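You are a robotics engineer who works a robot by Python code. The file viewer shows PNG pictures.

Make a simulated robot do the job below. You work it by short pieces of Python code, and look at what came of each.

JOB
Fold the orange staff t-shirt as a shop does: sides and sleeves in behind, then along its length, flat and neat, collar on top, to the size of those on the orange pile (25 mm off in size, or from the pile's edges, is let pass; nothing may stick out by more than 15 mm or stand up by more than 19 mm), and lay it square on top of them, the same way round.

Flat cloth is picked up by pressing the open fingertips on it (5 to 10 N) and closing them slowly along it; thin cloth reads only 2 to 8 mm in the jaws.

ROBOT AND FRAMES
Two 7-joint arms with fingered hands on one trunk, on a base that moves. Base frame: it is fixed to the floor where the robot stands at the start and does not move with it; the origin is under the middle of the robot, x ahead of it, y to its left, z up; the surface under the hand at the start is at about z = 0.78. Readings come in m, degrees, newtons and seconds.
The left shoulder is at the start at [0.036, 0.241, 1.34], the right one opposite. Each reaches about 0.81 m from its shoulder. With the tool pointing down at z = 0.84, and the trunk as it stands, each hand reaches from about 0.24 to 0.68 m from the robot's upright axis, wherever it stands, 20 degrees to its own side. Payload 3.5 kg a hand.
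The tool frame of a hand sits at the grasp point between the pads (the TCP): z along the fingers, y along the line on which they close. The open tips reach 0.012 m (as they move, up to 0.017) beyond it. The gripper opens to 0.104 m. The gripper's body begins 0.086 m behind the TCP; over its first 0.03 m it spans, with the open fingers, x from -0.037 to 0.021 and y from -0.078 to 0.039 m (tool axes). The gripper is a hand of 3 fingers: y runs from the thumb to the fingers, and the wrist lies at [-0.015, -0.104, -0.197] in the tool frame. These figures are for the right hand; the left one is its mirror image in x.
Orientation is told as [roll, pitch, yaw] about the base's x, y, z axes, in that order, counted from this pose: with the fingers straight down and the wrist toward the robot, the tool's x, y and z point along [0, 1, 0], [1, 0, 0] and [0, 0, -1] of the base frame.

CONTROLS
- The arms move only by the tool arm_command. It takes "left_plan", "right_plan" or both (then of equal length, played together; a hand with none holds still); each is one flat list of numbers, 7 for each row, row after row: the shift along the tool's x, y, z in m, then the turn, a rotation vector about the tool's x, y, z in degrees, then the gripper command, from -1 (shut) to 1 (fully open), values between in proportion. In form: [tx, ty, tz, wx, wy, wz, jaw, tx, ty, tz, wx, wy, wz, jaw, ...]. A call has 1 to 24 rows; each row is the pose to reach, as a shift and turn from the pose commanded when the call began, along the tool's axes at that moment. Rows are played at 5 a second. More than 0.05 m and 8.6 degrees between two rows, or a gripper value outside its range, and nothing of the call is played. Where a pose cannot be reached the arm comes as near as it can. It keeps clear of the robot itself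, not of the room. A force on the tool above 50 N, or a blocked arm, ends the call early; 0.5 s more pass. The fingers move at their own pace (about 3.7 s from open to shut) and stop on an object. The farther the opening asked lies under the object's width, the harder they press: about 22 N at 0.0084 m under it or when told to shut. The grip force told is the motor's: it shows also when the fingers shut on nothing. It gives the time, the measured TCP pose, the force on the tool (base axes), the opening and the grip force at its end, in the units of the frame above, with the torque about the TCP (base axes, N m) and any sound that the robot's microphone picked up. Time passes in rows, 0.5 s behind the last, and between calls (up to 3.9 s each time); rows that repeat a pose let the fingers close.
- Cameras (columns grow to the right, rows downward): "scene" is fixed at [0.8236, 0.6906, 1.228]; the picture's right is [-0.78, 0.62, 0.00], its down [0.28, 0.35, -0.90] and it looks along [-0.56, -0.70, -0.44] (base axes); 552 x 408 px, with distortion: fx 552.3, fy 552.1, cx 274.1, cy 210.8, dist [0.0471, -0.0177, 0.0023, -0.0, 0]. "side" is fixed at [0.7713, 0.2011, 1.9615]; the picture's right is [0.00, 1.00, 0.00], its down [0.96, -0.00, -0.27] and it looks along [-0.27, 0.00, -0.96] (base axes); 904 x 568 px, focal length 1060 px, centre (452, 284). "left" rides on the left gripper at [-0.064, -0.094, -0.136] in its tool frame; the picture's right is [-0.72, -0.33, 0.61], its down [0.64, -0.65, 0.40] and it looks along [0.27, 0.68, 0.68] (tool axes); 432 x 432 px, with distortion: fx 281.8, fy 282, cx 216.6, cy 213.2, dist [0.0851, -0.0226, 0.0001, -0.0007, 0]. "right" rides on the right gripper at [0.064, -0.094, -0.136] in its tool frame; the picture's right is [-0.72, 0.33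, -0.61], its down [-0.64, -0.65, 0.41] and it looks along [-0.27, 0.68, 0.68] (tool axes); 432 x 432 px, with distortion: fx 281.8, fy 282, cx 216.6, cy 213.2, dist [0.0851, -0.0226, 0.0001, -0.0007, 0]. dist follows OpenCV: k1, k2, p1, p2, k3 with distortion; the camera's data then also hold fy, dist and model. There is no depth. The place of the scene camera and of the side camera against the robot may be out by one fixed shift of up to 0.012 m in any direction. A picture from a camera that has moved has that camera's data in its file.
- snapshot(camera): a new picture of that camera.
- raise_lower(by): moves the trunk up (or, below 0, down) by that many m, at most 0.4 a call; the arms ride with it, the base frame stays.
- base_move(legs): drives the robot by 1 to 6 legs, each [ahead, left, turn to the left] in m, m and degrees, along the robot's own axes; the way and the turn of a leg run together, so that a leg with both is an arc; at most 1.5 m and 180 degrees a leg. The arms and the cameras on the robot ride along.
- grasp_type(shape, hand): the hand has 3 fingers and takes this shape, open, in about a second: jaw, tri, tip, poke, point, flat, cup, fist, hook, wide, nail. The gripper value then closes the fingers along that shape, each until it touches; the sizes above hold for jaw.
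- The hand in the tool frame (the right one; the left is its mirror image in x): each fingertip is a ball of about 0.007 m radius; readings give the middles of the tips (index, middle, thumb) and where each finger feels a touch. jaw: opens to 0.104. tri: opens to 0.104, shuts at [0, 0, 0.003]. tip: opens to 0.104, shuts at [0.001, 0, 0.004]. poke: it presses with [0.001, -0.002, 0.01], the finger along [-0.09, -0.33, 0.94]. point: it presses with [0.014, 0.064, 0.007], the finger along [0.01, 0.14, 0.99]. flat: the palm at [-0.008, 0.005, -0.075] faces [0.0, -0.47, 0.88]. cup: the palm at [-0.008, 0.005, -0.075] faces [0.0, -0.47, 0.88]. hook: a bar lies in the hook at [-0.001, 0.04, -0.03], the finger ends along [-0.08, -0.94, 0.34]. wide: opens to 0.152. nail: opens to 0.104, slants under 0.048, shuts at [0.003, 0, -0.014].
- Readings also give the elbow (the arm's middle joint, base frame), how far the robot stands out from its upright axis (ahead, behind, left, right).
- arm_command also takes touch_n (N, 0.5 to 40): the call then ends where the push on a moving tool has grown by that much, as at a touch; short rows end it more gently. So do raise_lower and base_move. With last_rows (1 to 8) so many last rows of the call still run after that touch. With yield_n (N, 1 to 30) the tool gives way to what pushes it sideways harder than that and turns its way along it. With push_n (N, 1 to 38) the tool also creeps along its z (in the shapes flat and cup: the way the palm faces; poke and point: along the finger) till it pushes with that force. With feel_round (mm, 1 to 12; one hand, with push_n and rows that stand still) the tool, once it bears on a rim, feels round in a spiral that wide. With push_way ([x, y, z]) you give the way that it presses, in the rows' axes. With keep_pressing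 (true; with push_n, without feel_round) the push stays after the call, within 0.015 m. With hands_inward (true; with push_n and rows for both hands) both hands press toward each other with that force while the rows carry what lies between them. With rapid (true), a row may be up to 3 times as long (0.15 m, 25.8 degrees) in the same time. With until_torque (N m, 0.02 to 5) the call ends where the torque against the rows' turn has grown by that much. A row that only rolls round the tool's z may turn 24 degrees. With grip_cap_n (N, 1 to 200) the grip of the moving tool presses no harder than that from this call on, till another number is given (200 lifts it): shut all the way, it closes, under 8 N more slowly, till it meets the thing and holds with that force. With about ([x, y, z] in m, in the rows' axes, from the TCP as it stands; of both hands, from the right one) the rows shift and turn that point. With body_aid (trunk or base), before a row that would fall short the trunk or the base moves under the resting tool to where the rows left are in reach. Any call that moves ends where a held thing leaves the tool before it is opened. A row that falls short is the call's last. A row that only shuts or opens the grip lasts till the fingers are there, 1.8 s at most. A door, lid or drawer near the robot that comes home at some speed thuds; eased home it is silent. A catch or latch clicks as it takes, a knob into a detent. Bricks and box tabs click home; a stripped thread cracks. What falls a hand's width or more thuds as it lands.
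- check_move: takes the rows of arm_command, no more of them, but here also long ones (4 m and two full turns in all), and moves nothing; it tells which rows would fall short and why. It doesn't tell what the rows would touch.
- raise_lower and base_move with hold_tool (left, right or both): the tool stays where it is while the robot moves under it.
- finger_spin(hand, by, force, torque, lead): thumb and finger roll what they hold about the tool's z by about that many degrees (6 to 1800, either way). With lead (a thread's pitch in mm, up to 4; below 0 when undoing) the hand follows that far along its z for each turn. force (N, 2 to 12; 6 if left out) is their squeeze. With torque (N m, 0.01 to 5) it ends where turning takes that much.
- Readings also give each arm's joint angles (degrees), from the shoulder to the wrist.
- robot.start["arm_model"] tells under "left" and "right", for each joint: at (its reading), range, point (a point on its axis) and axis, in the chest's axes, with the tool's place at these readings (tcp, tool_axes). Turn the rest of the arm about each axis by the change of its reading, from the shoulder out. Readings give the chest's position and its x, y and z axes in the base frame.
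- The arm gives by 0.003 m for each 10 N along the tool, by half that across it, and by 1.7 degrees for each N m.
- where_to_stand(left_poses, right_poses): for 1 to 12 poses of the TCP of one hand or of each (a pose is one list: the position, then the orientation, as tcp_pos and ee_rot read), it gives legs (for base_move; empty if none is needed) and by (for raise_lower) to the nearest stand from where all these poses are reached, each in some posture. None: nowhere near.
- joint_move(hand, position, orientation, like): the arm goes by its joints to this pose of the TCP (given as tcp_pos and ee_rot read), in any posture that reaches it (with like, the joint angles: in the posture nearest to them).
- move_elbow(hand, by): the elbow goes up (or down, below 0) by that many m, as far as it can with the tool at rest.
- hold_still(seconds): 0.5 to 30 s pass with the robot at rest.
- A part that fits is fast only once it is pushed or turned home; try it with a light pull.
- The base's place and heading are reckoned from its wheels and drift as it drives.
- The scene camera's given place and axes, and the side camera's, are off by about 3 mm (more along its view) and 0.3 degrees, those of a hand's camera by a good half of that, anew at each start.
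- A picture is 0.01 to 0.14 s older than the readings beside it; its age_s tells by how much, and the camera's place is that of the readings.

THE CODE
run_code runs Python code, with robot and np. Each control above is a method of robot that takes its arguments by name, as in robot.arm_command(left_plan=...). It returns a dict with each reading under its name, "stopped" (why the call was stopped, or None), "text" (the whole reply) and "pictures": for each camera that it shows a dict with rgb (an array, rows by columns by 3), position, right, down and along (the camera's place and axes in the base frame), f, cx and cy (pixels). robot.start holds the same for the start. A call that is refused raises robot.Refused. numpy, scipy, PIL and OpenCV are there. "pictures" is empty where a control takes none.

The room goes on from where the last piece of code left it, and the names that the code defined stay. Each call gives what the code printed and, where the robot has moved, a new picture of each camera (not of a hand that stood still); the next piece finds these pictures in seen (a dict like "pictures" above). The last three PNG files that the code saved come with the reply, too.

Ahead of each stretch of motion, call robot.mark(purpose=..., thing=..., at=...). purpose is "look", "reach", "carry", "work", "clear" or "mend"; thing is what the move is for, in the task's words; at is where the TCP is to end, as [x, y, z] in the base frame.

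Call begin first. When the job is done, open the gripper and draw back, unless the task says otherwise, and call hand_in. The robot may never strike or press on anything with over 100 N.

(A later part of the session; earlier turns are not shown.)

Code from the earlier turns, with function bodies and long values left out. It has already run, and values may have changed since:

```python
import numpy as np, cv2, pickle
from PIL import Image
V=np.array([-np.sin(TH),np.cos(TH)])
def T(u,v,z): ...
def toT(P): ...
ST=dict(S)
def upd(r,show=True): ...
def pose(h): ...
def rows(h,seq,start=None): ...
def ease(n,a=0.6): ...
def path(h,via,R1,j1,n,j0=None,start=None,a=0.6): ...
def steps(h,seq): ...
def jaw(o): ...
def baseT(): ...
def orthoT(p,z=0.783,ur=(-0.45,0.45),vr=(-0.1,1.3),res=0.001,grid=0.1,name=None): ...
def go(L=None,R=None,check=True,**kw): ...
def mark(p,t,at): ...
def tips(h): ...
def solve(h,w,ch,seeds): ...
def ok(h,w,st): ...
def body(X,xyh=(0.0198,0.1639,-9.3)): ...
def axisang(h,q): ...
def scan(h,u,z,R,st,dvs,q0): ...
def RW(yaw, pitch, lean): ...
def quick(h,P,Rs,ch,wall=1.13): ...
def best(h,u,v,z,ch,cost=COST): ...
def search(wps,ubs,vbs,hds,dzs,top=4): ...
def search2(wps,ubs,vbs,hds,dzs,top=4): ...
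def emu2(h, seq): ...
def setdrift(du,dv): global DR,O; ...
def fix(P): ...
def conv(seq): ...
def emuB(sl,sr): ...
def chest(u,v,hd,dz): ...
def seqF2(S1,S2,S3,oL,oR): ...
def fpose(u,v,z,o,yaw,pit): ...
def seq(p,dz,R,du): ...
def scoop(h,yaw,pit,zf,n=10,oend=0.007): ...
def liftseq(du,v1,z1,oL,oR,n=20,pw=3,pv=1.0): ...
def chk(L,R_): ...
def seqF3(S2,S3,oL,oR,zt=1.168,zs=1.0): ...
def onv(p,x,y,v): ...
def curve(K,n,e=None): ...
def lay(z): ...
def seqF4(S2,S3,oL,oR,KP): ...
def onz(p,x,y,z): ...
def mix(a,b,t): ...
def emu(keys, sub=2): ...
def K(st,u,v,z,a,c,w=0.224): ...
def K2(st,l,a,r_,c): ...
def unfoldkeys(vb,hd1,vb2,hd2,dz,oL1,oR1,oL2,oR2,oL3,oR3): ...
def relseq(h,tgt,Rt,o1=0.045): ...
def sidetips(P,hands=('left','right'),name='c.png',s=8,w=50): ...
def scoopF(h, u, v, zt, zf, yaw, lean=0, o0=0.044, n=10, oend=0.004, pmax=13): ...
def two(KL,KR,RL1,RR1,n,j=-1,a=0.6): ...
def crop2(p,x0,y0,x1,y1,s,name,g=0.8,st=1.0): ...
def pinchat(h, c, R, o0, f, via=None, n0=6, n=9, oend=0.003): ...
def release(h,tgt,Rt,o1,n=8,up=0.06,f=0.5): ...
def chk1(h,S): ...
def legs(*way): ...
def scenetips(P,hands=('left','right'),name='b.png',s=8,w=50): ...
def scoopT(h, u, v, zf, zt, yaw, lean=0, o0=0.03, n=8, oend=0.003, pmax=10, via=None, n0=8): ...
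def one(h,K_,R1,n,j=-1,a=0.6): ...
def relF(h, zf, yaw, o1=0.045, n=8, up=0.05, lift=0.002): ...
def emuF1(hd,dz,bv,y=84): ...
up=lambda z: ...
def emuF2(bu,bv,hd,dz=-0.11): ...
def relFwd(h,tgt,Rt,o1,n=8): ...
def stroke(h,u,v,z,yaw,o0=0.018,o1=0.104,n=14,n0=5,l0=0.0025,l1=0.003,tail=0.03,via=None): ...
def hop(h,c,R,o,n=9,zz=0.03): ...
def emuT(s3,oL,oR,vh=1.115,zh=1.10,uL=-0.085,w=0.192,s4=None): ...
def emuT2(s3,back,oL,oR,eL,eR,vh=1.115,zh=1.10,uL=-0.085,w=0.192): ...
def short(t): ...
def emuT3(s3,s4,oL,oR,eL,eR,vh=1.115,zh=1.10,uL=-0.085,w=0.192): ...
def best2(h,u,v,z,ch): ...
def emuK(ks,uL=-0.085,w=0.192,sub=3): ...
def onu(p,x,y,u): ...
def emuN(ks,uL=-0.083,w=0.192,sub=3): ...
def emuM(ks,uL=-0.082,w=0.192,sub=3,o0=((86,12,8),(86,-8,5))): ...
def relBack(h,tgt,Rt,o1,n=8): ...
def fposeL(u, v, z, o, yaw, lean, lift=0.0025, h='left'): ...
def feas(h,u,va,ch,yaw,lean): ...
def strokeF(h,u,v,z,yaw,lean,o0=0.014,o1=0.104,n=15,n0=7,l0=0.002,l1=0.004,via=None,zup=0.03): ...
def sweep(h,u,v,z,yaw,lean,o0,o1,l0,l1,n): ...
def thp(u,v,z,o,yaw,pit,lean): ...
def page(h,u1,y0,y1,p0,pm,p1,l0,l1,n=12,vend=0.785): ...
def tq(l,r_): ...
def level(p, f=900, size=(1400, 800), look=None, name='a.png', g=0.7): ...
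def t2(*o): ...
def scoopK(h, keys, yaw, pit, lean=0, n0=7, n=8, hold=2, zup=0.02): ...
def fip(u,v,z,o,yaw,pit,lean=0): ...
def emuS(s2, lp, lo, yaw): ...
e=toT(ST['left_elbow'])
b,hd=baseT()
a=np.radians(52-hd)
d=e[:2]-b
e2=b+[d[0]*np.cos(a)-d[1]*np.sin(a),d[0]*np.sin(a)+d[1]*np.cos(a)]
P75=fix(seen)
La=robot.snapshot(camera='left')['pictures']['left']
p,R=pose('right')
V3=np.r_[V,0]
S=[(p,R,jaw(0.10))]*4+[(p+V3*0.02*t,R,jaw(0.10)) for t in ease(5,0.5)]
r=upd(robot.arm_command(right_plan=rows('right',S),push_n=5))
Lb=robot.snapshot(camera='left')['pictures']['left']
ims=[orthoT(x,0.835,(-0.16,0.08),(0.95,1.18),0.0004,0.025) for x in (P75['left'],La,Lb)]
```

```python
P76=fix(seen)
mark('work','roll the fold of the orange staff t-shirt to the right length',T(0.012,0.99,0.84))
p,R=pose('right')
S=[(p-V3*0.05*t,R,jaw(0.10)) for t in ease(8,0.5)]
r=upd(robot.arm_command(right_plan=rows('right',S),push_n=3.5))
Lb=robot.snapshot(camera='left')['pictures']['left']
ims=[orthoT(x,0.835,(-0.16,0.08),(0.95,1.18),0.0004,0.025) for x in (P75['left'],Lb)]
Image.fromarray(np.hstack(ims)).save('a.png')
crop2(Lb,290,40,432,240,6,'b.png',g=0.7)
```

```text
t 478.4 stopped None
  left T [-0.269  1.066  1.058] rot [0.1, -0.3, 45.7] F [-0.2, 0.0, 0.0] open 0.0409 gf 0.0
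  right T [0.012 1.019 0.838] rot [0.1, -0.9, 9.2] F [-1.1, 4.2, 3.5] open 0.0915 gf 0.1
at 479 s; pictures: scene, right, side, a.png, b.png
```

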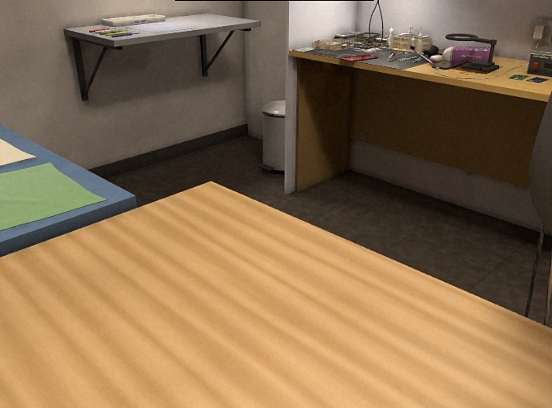

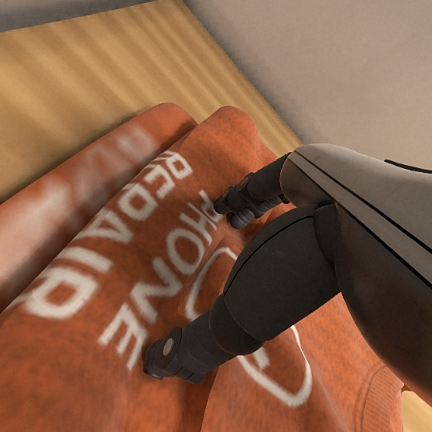

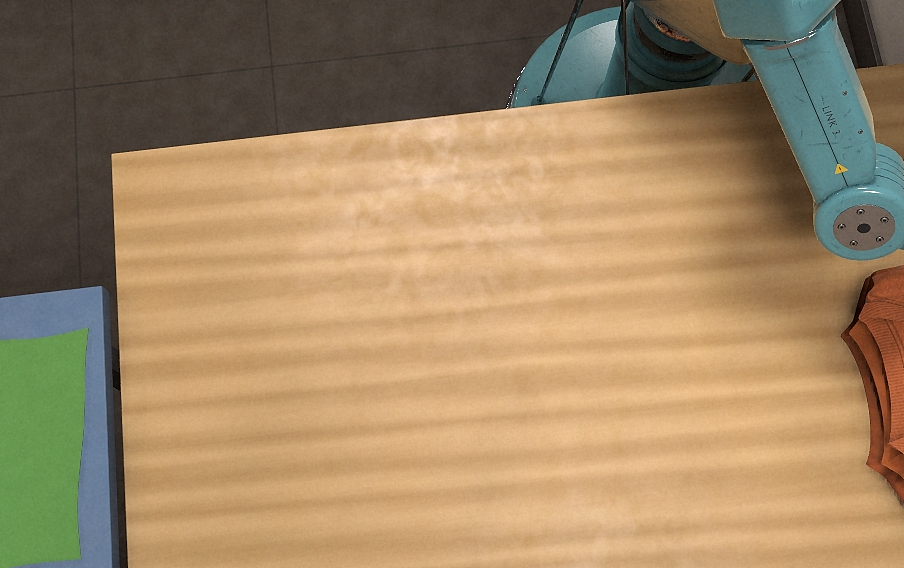

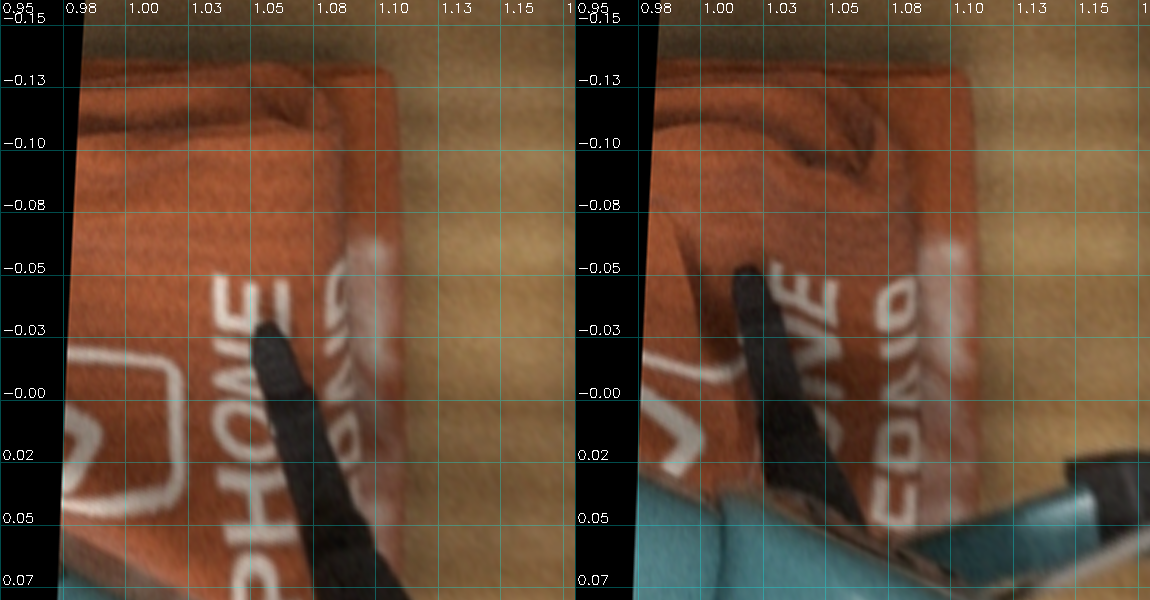

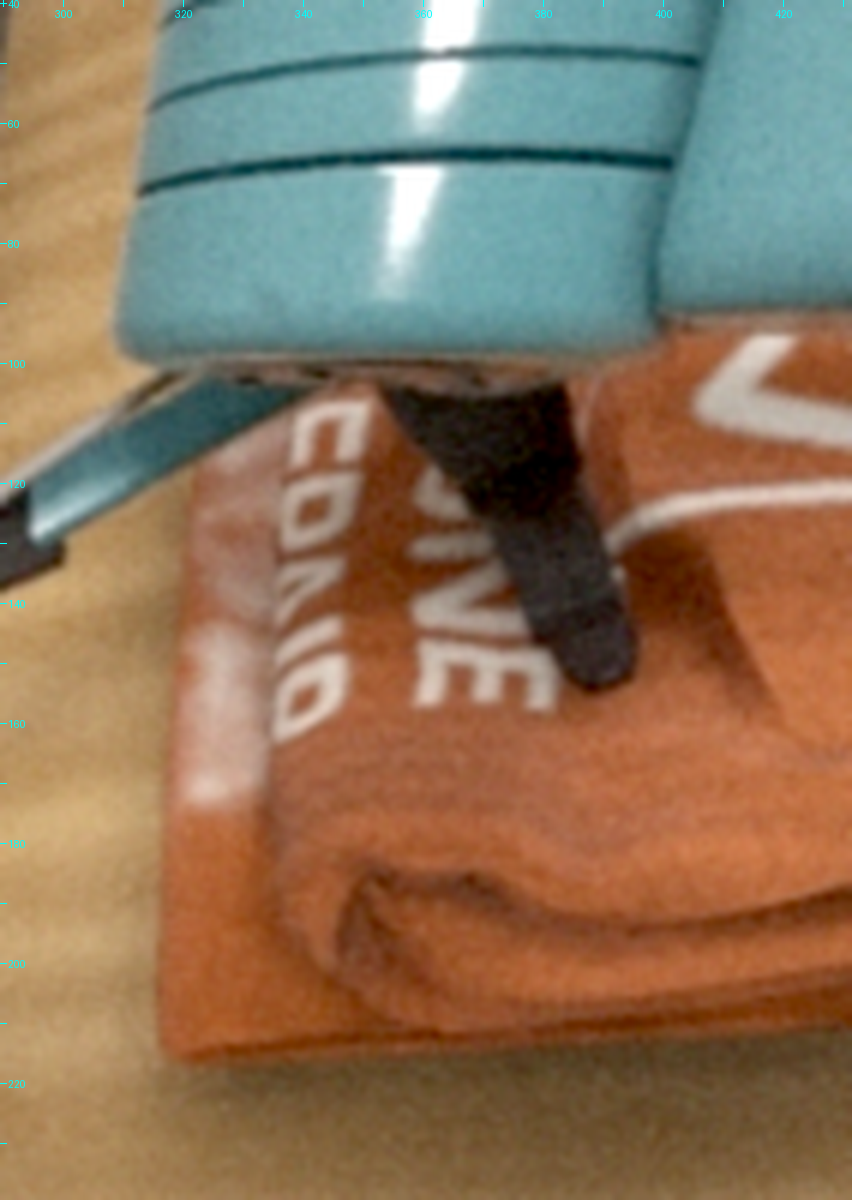

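```python
P77=fix(seen)
p,R=pose('right')
for yw,pt,ln in ((84,8,6),(80,8,10),(76,8,12)):
    c=T(0.012,1.075,0.885)
    S=[(p+up(0.012),R,jaw(0.10))]+path('right',[p+up(0.06),c],RW(yw,pt,ln),jaw(0.03),14,j0=jaw(0.095),start=(p+up(0.012),R),a=0.4)
    S2_=S+[(T(0.012,1.085,0.836),RW(yw,pt,ln),-1),(T(0.012,1.12,0.845),RW(yw,-5,ln),-1),(T(0.012,1.16,0.84),RW(yw,-18,ln),-1)]
    s=short(chk1('right',S2_));print(yw,pt,ln,steps('right',S),s)
    if s=='OK':break
mark('reach','fold of the orange staff t-shirt',T(0.012,1.08,0.836))
if s=='OK':go(R=S)
```

```text
84 8 6 (np.float64(0.012), np.float64(7.1)) OK
t 487.8 stopped None
  left T [-0.269  1.066  1.058] rot [0.1, -0.3, 45.7] F [-0.4, -0.1, -0.3] open 0.0409 gf 0.1
  right T [0.013 1.074 0.884] rot [-6.0, 7.3, 89.9] F [-0.1, 0.0, -0.8] open 0.0304 gf 0.0
at 488 s; pictures: scene, right, side
```

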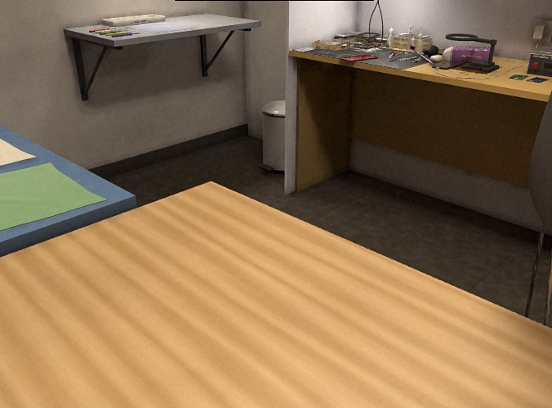

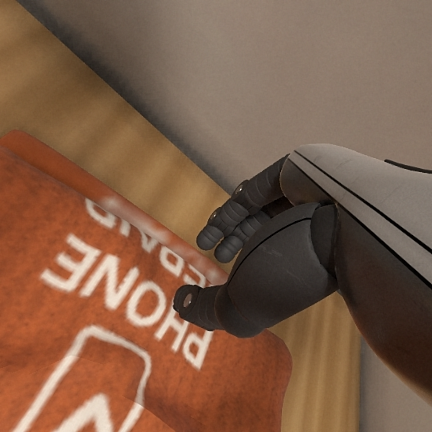

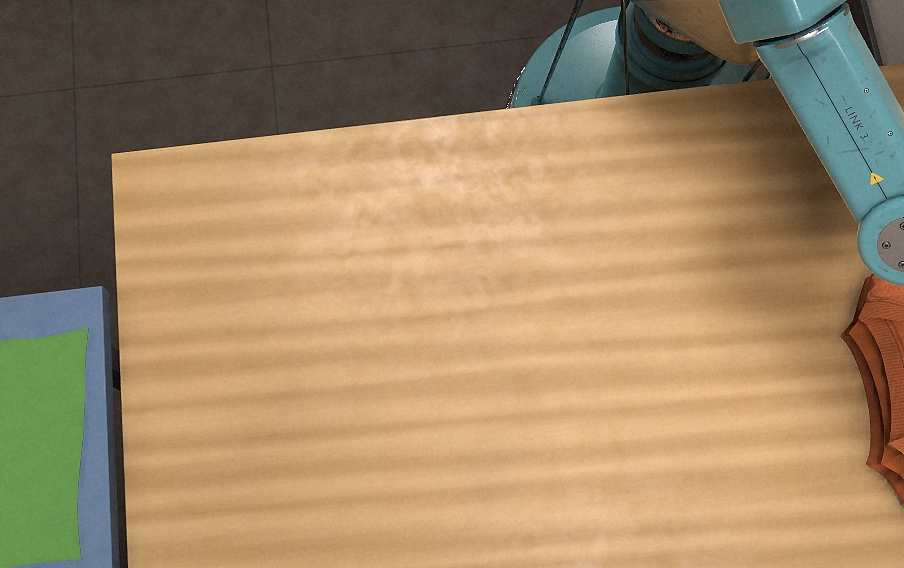

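```python
P78=fix(seen);P78['left']=robot.snapshot(camera='left')['pictures']['left'];P=P78
a=orthoT(P['left'],0.835,(-0.16,0.18),(0.96,1.16),0.0004,0.025);b=orthoT(P['right'],0.835,(-0.16,0.18),(0.96,1.16),0.0004,0.025)
Image.fromarray(np.hstack([a,b])).save('a.png')
crop2(P['left'],290,40,432,240,6,'b.png',g=0.7)
crop2(P['right'],0,120,300,432,4,'c.png',g=0.7)
print(toT(P['left']['position']),toT(P['right']['position']))
```

```text
[-0.302  0.957  1.193] [-0.075  1.006  1.023]
at 488 s; pictures: a.png, b.png, c.png
```

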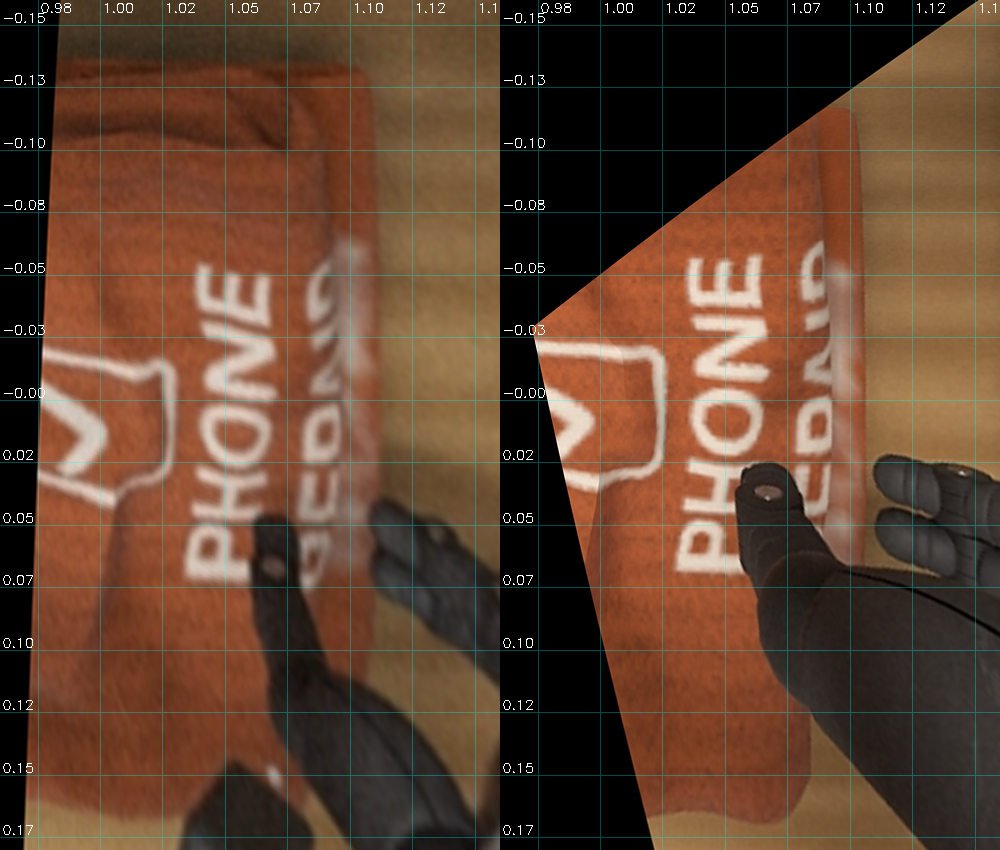

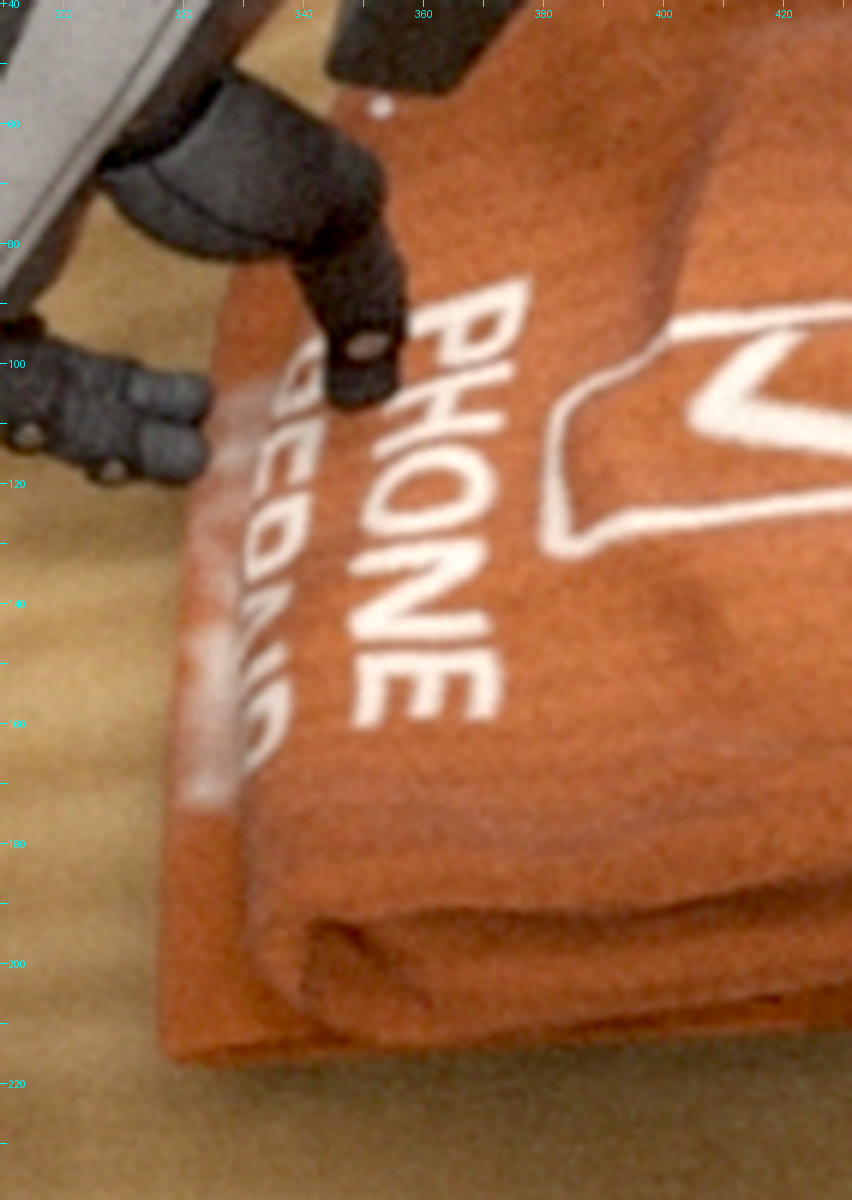

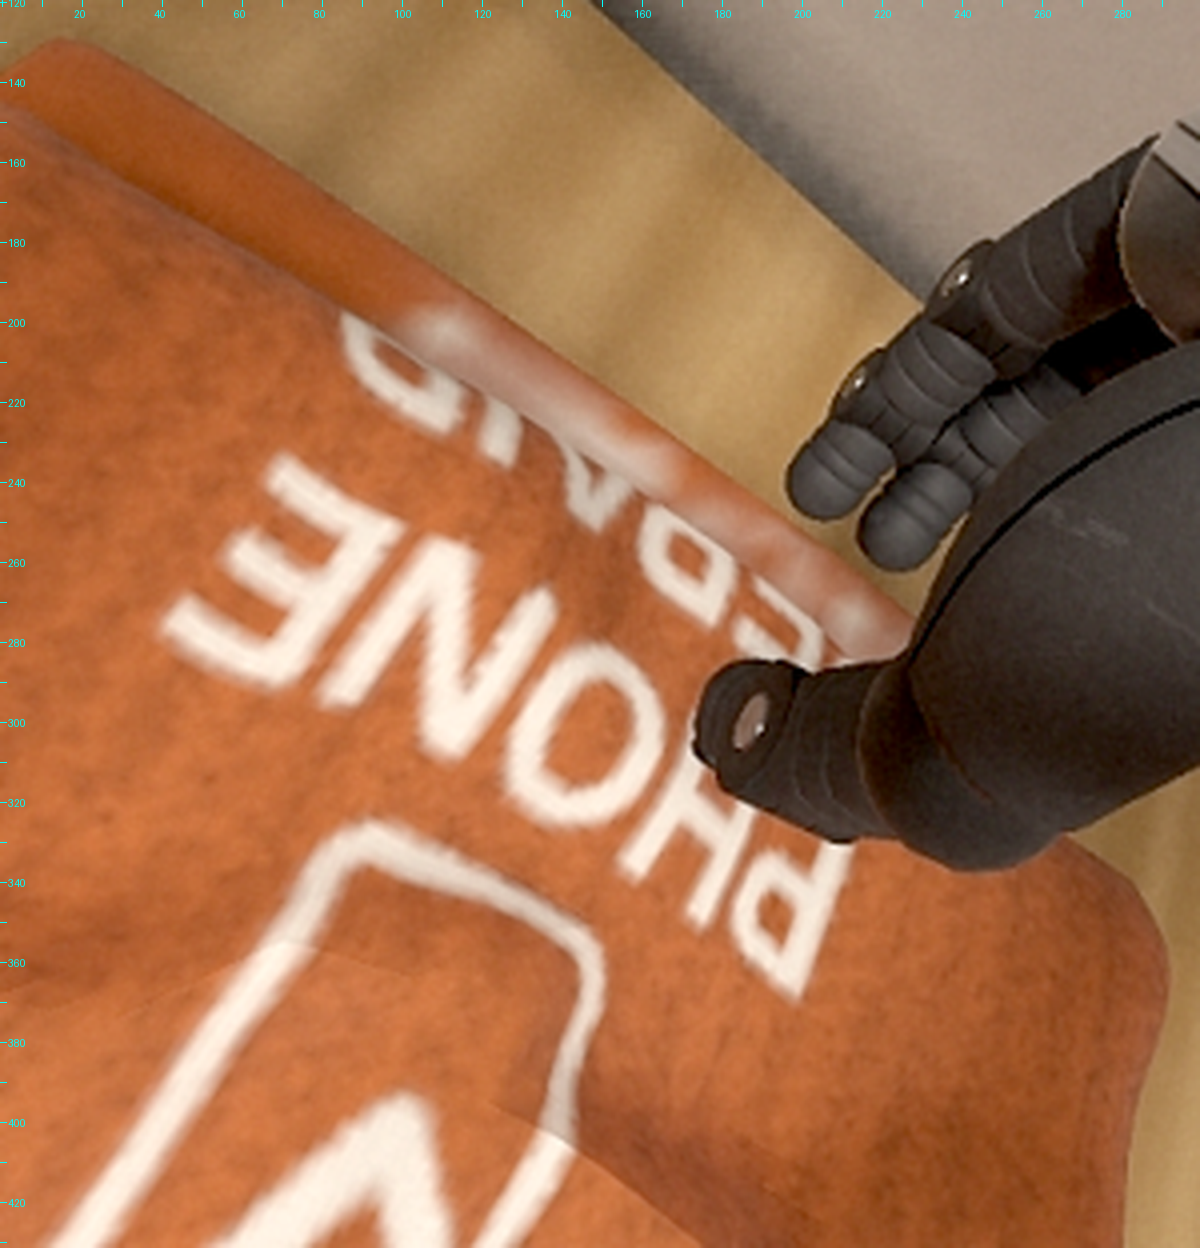

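```python
def scoopFold(u,v,z,yaw,lean,o0=0.031,n=8):
    def ps(o):
        d=max(o,0.005)+0.015;pit=np.degrees(np.arcsin(0.0025/d));q=thp(u,v,z,max(o,0.005),yaw,pit,lean);return q[0],q[1],jaw(o)
    a=ps(o0)
    return path('right',[a[0]+up(0.025),a[0]],a[1],a[2],6)+[a]+[ps(o0*(1-t)) for t in np.arange(1,n+1)/n]+[ps(0)]*2
S=scoopFold(0.010,1.061,0.8335,87,4)
print(steps('right',S),chk1('right',S))
mark('work','pull the fold of the orange staff t-shirt to the end of the pile',T(0.012,1.13,0.84))
r=go(R=S);print([toT(t).round(4) for t in tips('right')])
Lb=robot.snapshot(camera='left')['pictures']['left']
crop2(Lb,290,40,432,240,6,'b.png',g=0.7)
```

```text
(np.float64(0.011), np.float64(1.3)) every row is in reach
t 492.1 stopped None
  left T [-0.269  1.066  1.058] rot [0.1, -0.3, 45.7] F [0.0, 0.1, -0.1] open 0.0409 gf 0.0
  right T [0.011 1.071 0.835] rot [-4.1, 7.0, 93.6] F [-0.3, 1.6, 0.6] open 0.0071 gf 22.0
[array([0.008, 1.081, 0.83 ]), array([0.022, 1.079, 0.831]), array([0.009, 1.065, 0.834])]
at 493 s; pictures: scene, right, side, b.png
```

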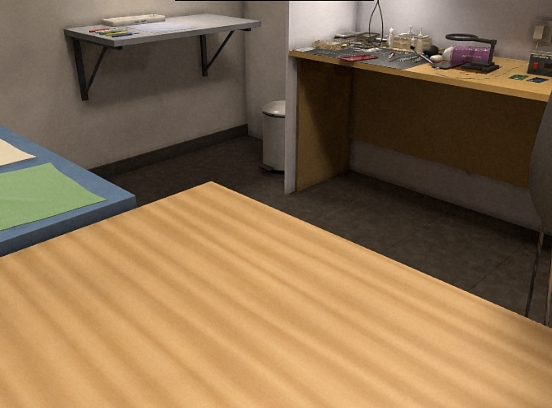

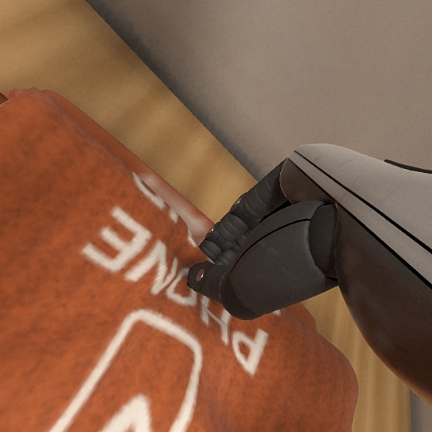

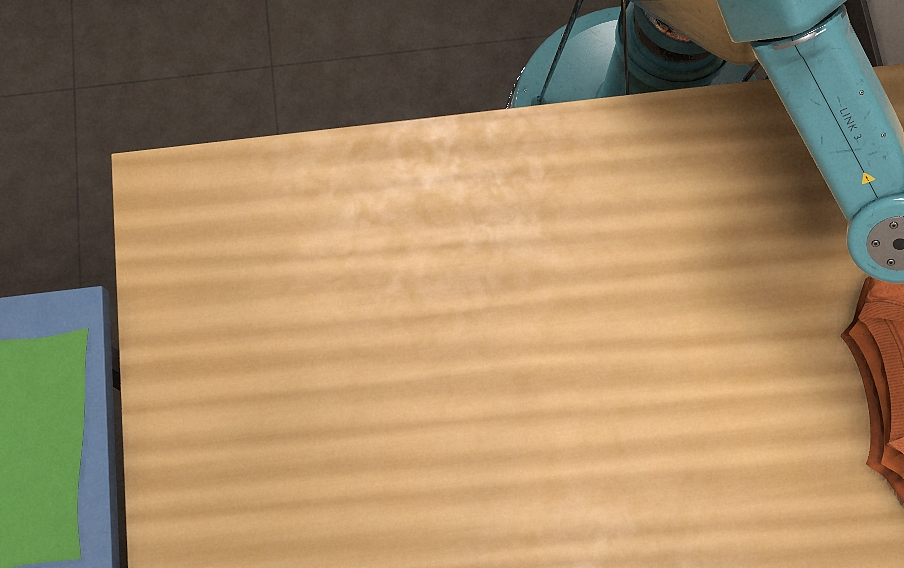

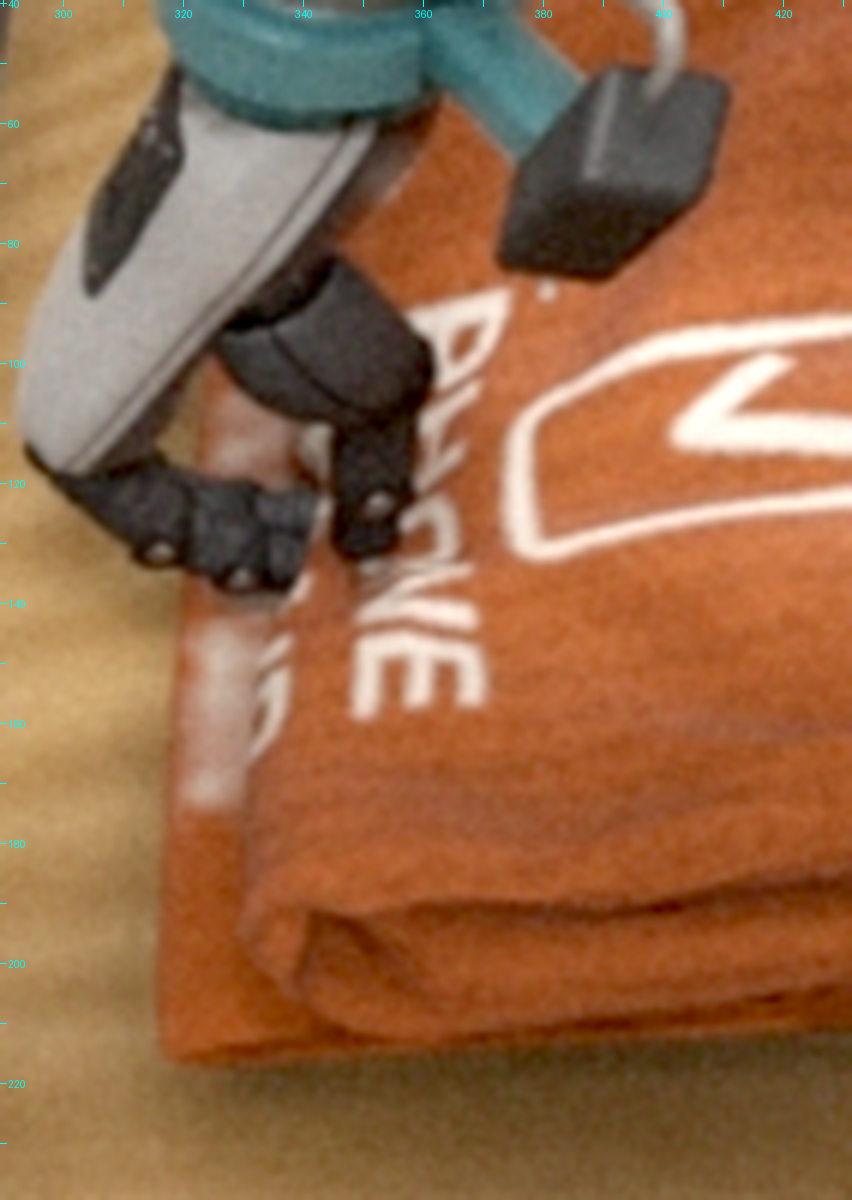

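```python
P79=fix(seen);P79['left']=Lb
for pt,ln in ((8,6),(4,8),(0,10),(-6,10)):
    S=one('right',[(0.012,1.085,0.845),(0.013,1.116,0.85)],RW(87,pt,ln),7)
    s=short(chk1('right',S+[(T(0.013,1.145,0.845),RW(87,pt-4,ln),-1)]));print(pt,ln,s)
    if s=='OK':break
r=go(R=S)
Lb=robot.snapshot(camera='left')['pictures']['left']
ims=[orthoT(x,0.835,(-0.16,0.10),(0.96,1.18),0.0004,0.025) for x in (P78['left'],Lb)]
Image.fromarray(np.hstack(ims)).save('a.png')
crop2(Lb,280,40,432,240,6,'b.png',g=0.7)
```

```text
8 6 OK
t 494.4 stopped None
  left T [-0.269  1.066  1.058] rot [0.1, -0.3, 45.7] F [-0.2, -0.1, -0.3] open 0.0409 gf 0.1
  right T [0.013 1.116 0.85 ] rot [-6.1, 8.0, 92.8] F [0.0, -1.1, 0.0] open 0.0056 gf 22.1
at 495 s; pictures: scene, right, side, a.png, b.png
```

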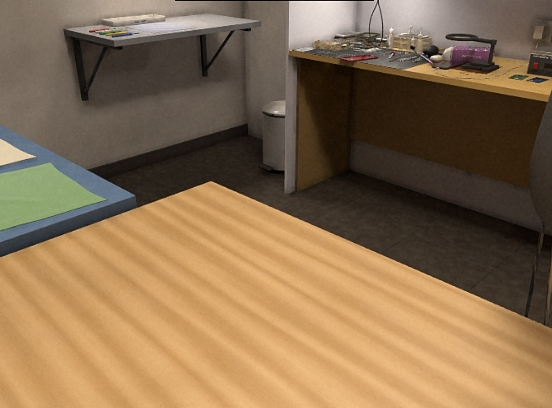

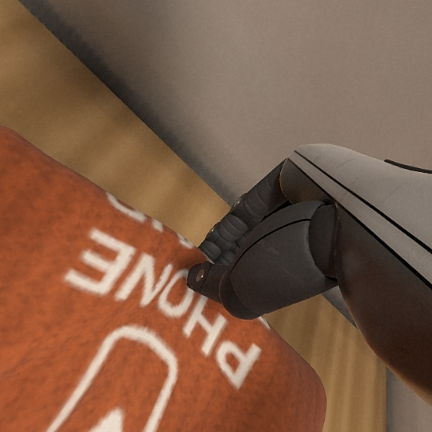

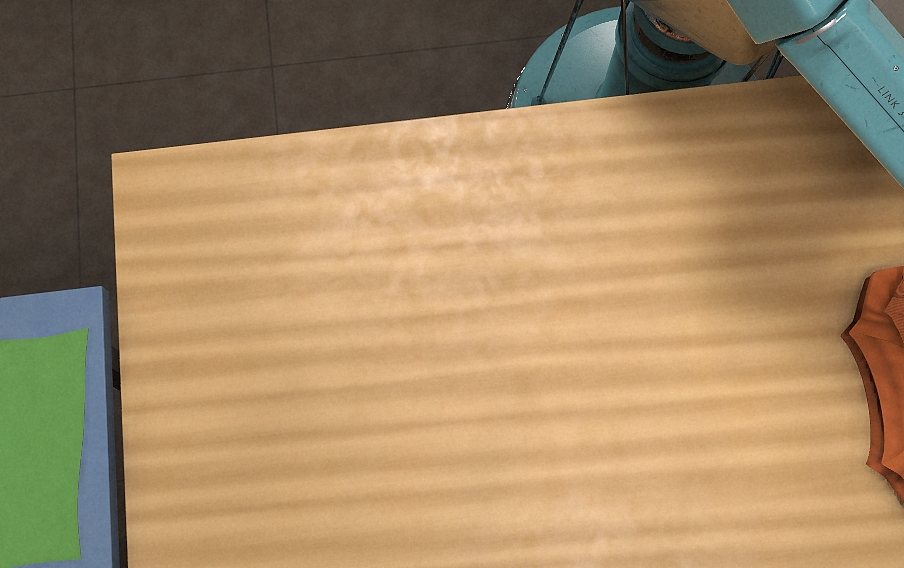

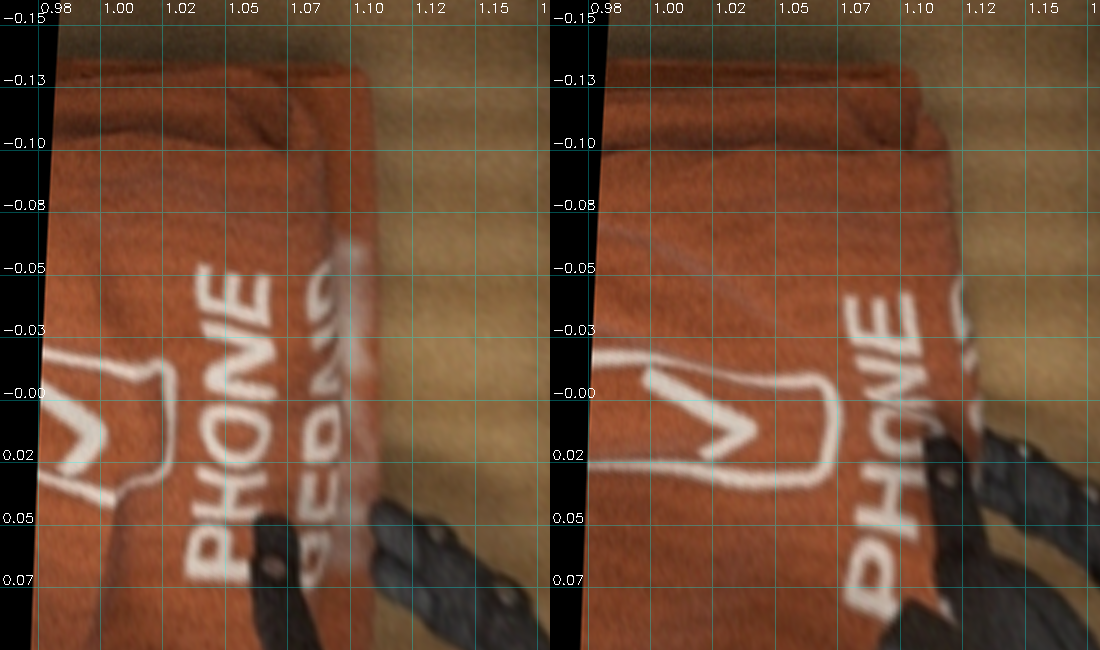

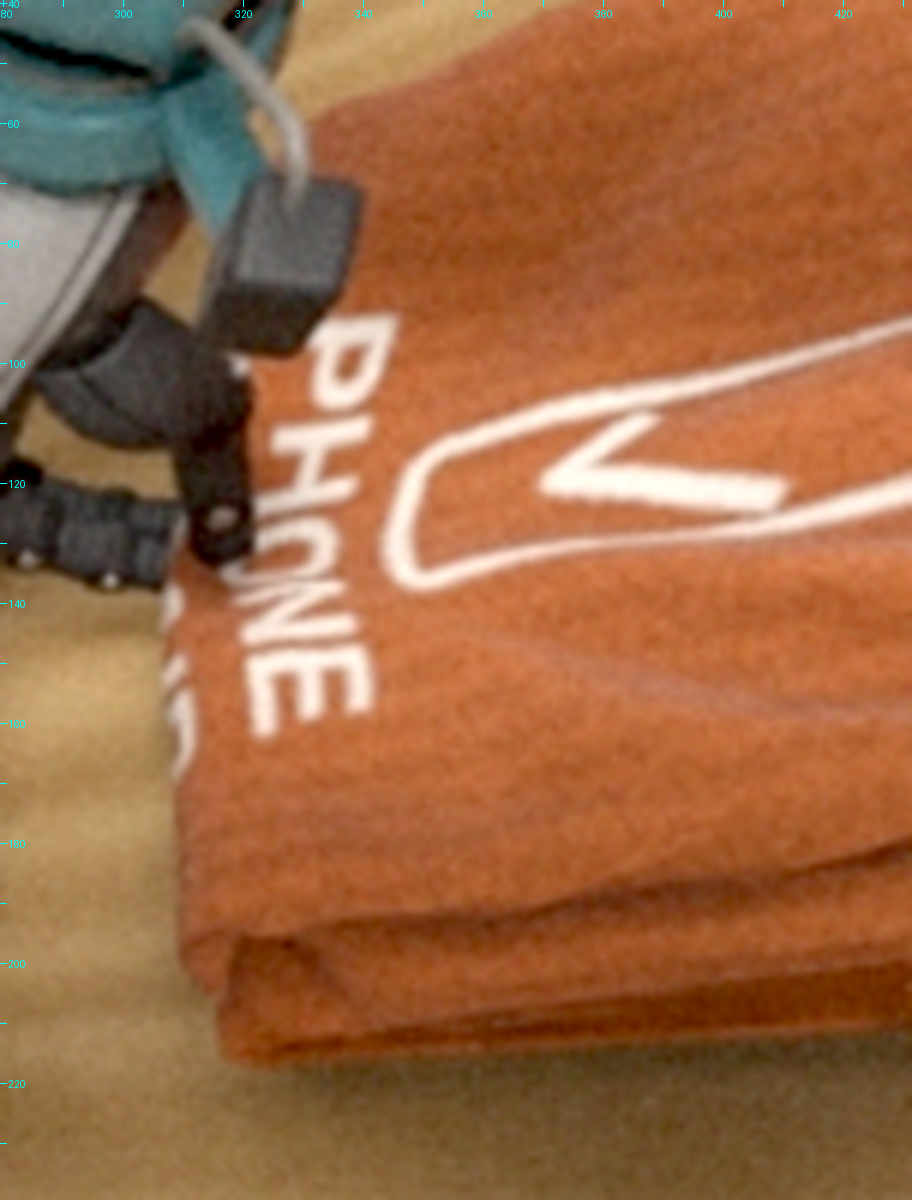

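```python
import inspect
print(seen.keys())
P80=fix(seen)
print(toT(ST['right_tcp_pos']) if 'right_tcp_pos' in ST else ST.keys())
```

```text
dict_keys(['scene', 'right', 'left', 'side'])
[0.013 1.116 0.85 ]
at 495 s; pictures: none, as the robot has not moved
```

```python
from PIL import Image
Lb=robot.snapshot(camera='left')['pictures']['left']
Rb=robot.snapshot(camera='right')['pictures']['right']
Sb=robot.snapshot(camera='side')['pictures']['side']
print(Lb.keys())
Image.fromarray(np.array(Lb['rgb']).astype('uint8')).resize((1080,1080),Image.LANCZOS).save('Lb.png')
Image.fromarray(np.array(Rb['rgb']).astype('uint8')).resize((1080,1080),Image.LANCZOS).save('Rb.png')
Image.fromarray(np.array(Sb['rgb']).astype('uint8')).save('Sb.png')
print({k:(v if not isinstance(v,(dict,)) else '...') for k,v in ST.items() if k not in ('text','pictures')})
```

```text
dict_keys(['position', 'right', 'down', 'along', 'f', 'cx', 'cy', 'fy', 'dist', 'model', 'age_s', 'rgb'])
{'stopped': None, 'time': 494.4, 'left_tcp_pos': [0.253, 0.9219, 1.0583], 'left_ee_rot': [0.1, -0.3, 45.7], 'left_force': [-0.2, -0.1, -0.3], 'left_moment': [-0.02, -0.04, -0.01], 'left_opening': 0.0409, 'left_gripper_force': 0.1, 'left_shape': 'jaw', 'left_fingertips': [[-0.0065, 0.0263, 0.0045], [0.0107, 0.0264, 0.0025], [0.0003, -0.0276, 0.003]], 'left_joint angles': [80.0, 6.5, -54.7, 110.9, 40.2, -115.0, 61.3], 'left_elbow': [-0.027, 0.972, 1.092], 'right_tcp_pos': [0.5273, 1.0056, 0.8495], 'right_ee_rot': [-6.1, 8.0, 92.8], 'right_force': [0.0, -1.1, 0.0], 'right_moment': [-0.01, -0.01, 0.03], 'right_opening': 0.0056, 'right_gripper_force': 22.1, 'right_shape': 'jaw', 'right_fingertips': [[0.0019, 0.01, 0.0032], [-0.0115, 0.0085, 0.0029], [0.0002, -0.0058, 0.0008]], 'right_joint angles': [70.3, 12.4, -35.8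, 43.6, 42.9, -67.5, -24.4], 'right_elbow': [0.421, 0.67, 1.051], 'trunk travel left (down, up)': [-0.27, 0.484], 'robot x, y, heading': [-0.0092, 0.5293, 57.8], 'stands out': [0.74, 0.24, 0.32, 0.36], 'chest position': [0.0208, 0.5752, 1.1763], 'chest axes': [[0.5248, 0.8375, -0.1524], [-0.8474, 0.531, 0.0001], [0.081, 0.1291, 0.9883]], 'arm_model': '...', "left joints allow a turn about the tool's z of": [160.0, -120.0], "right joints allow a turn about the tool's z of": [80.0, -10.0], 'left_mean force': [-0.24, -0.04, -0.23], 'right_mean force': [-0.32, 1.47, 0.36], 'cut short': 'leg 1', 'stops so far': 1, 'stopped in leg 1': "the robot was blocked (the scanner: something stands in the base's way); the commanded pose is now the measured one", 'stopped in row 3 (left hand)': 'the held thing left the tool; the commanded pose is now the measured one', 'left hand out of reach, approached as far as the arm can': 'row 1'}
at 495 s; pictures: Lb.png, Rb.png, Sb.png
```

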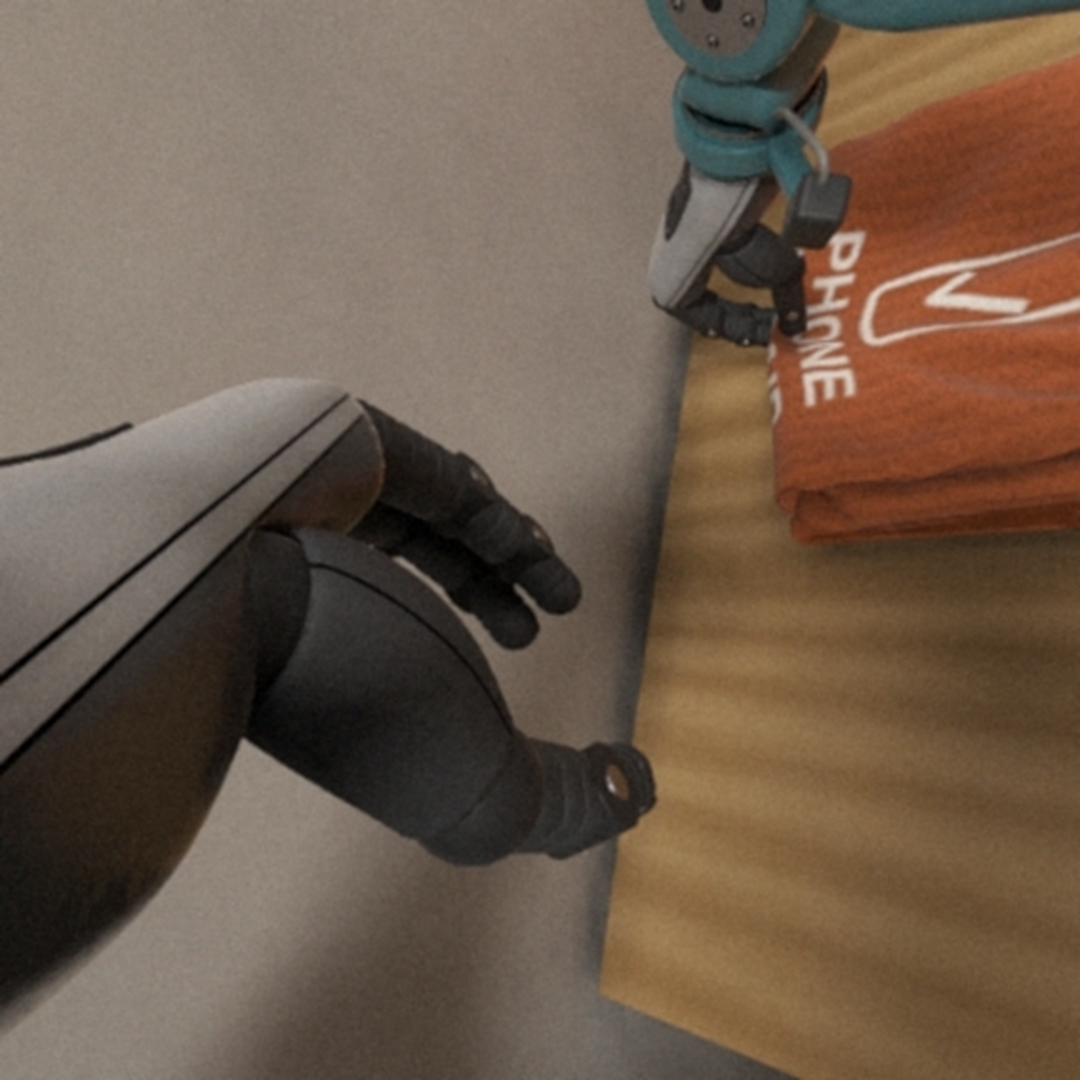

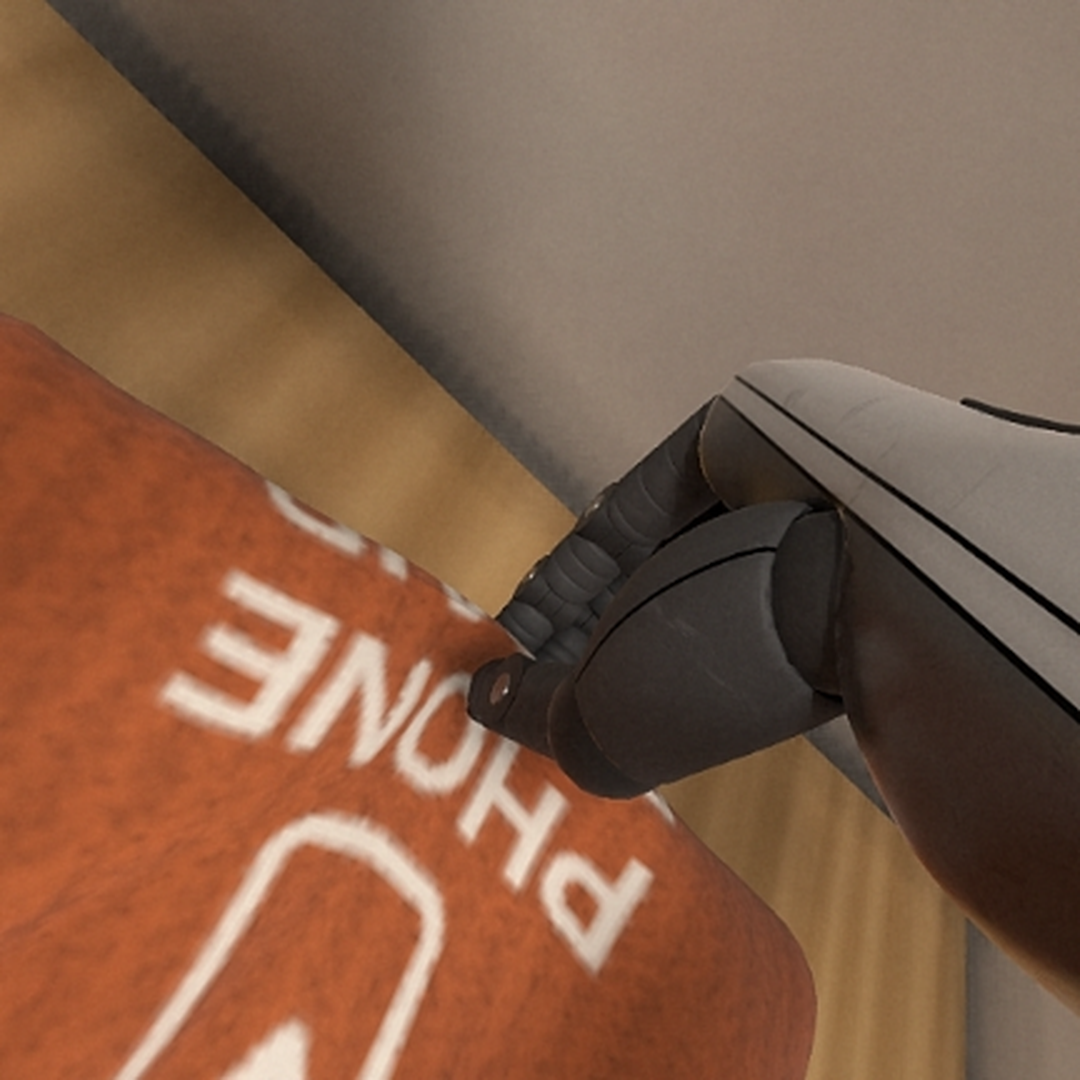

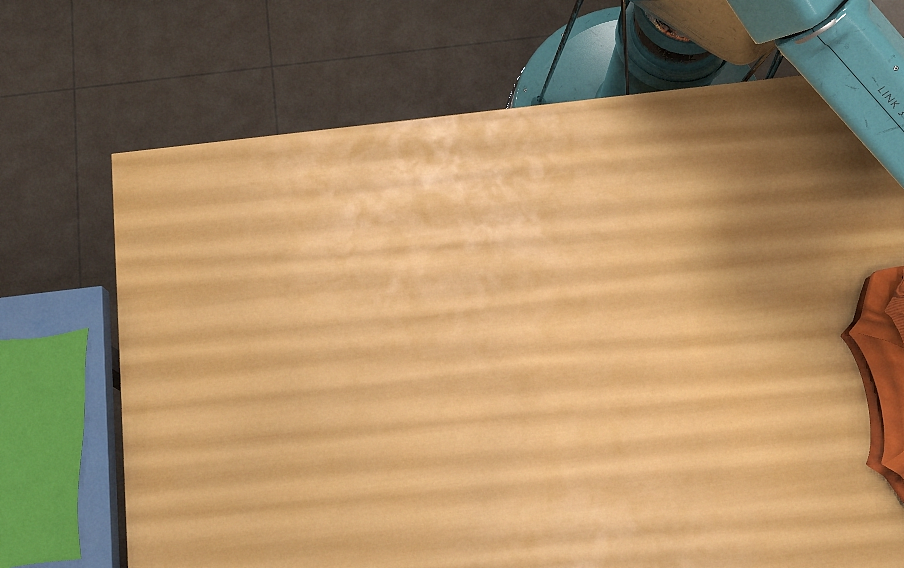

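```python
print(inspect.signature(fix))
orthoT(Lb,0.835,ur=(-0.2,0.22),vr=(0.85,1.25),res=0.0004,grid=0.05,name='oL.png')
orthoT(Rb,0.845,ur=(-0.2,0.22),vr=(0.85,1.25),res=0.0004,grid=0.05,name='oR.png')
crop2(Sb,800,230,904,540,4,'cS.png')
```

```text
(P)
at 495 s; pictures: oL.png, oR.png, cS.png
```

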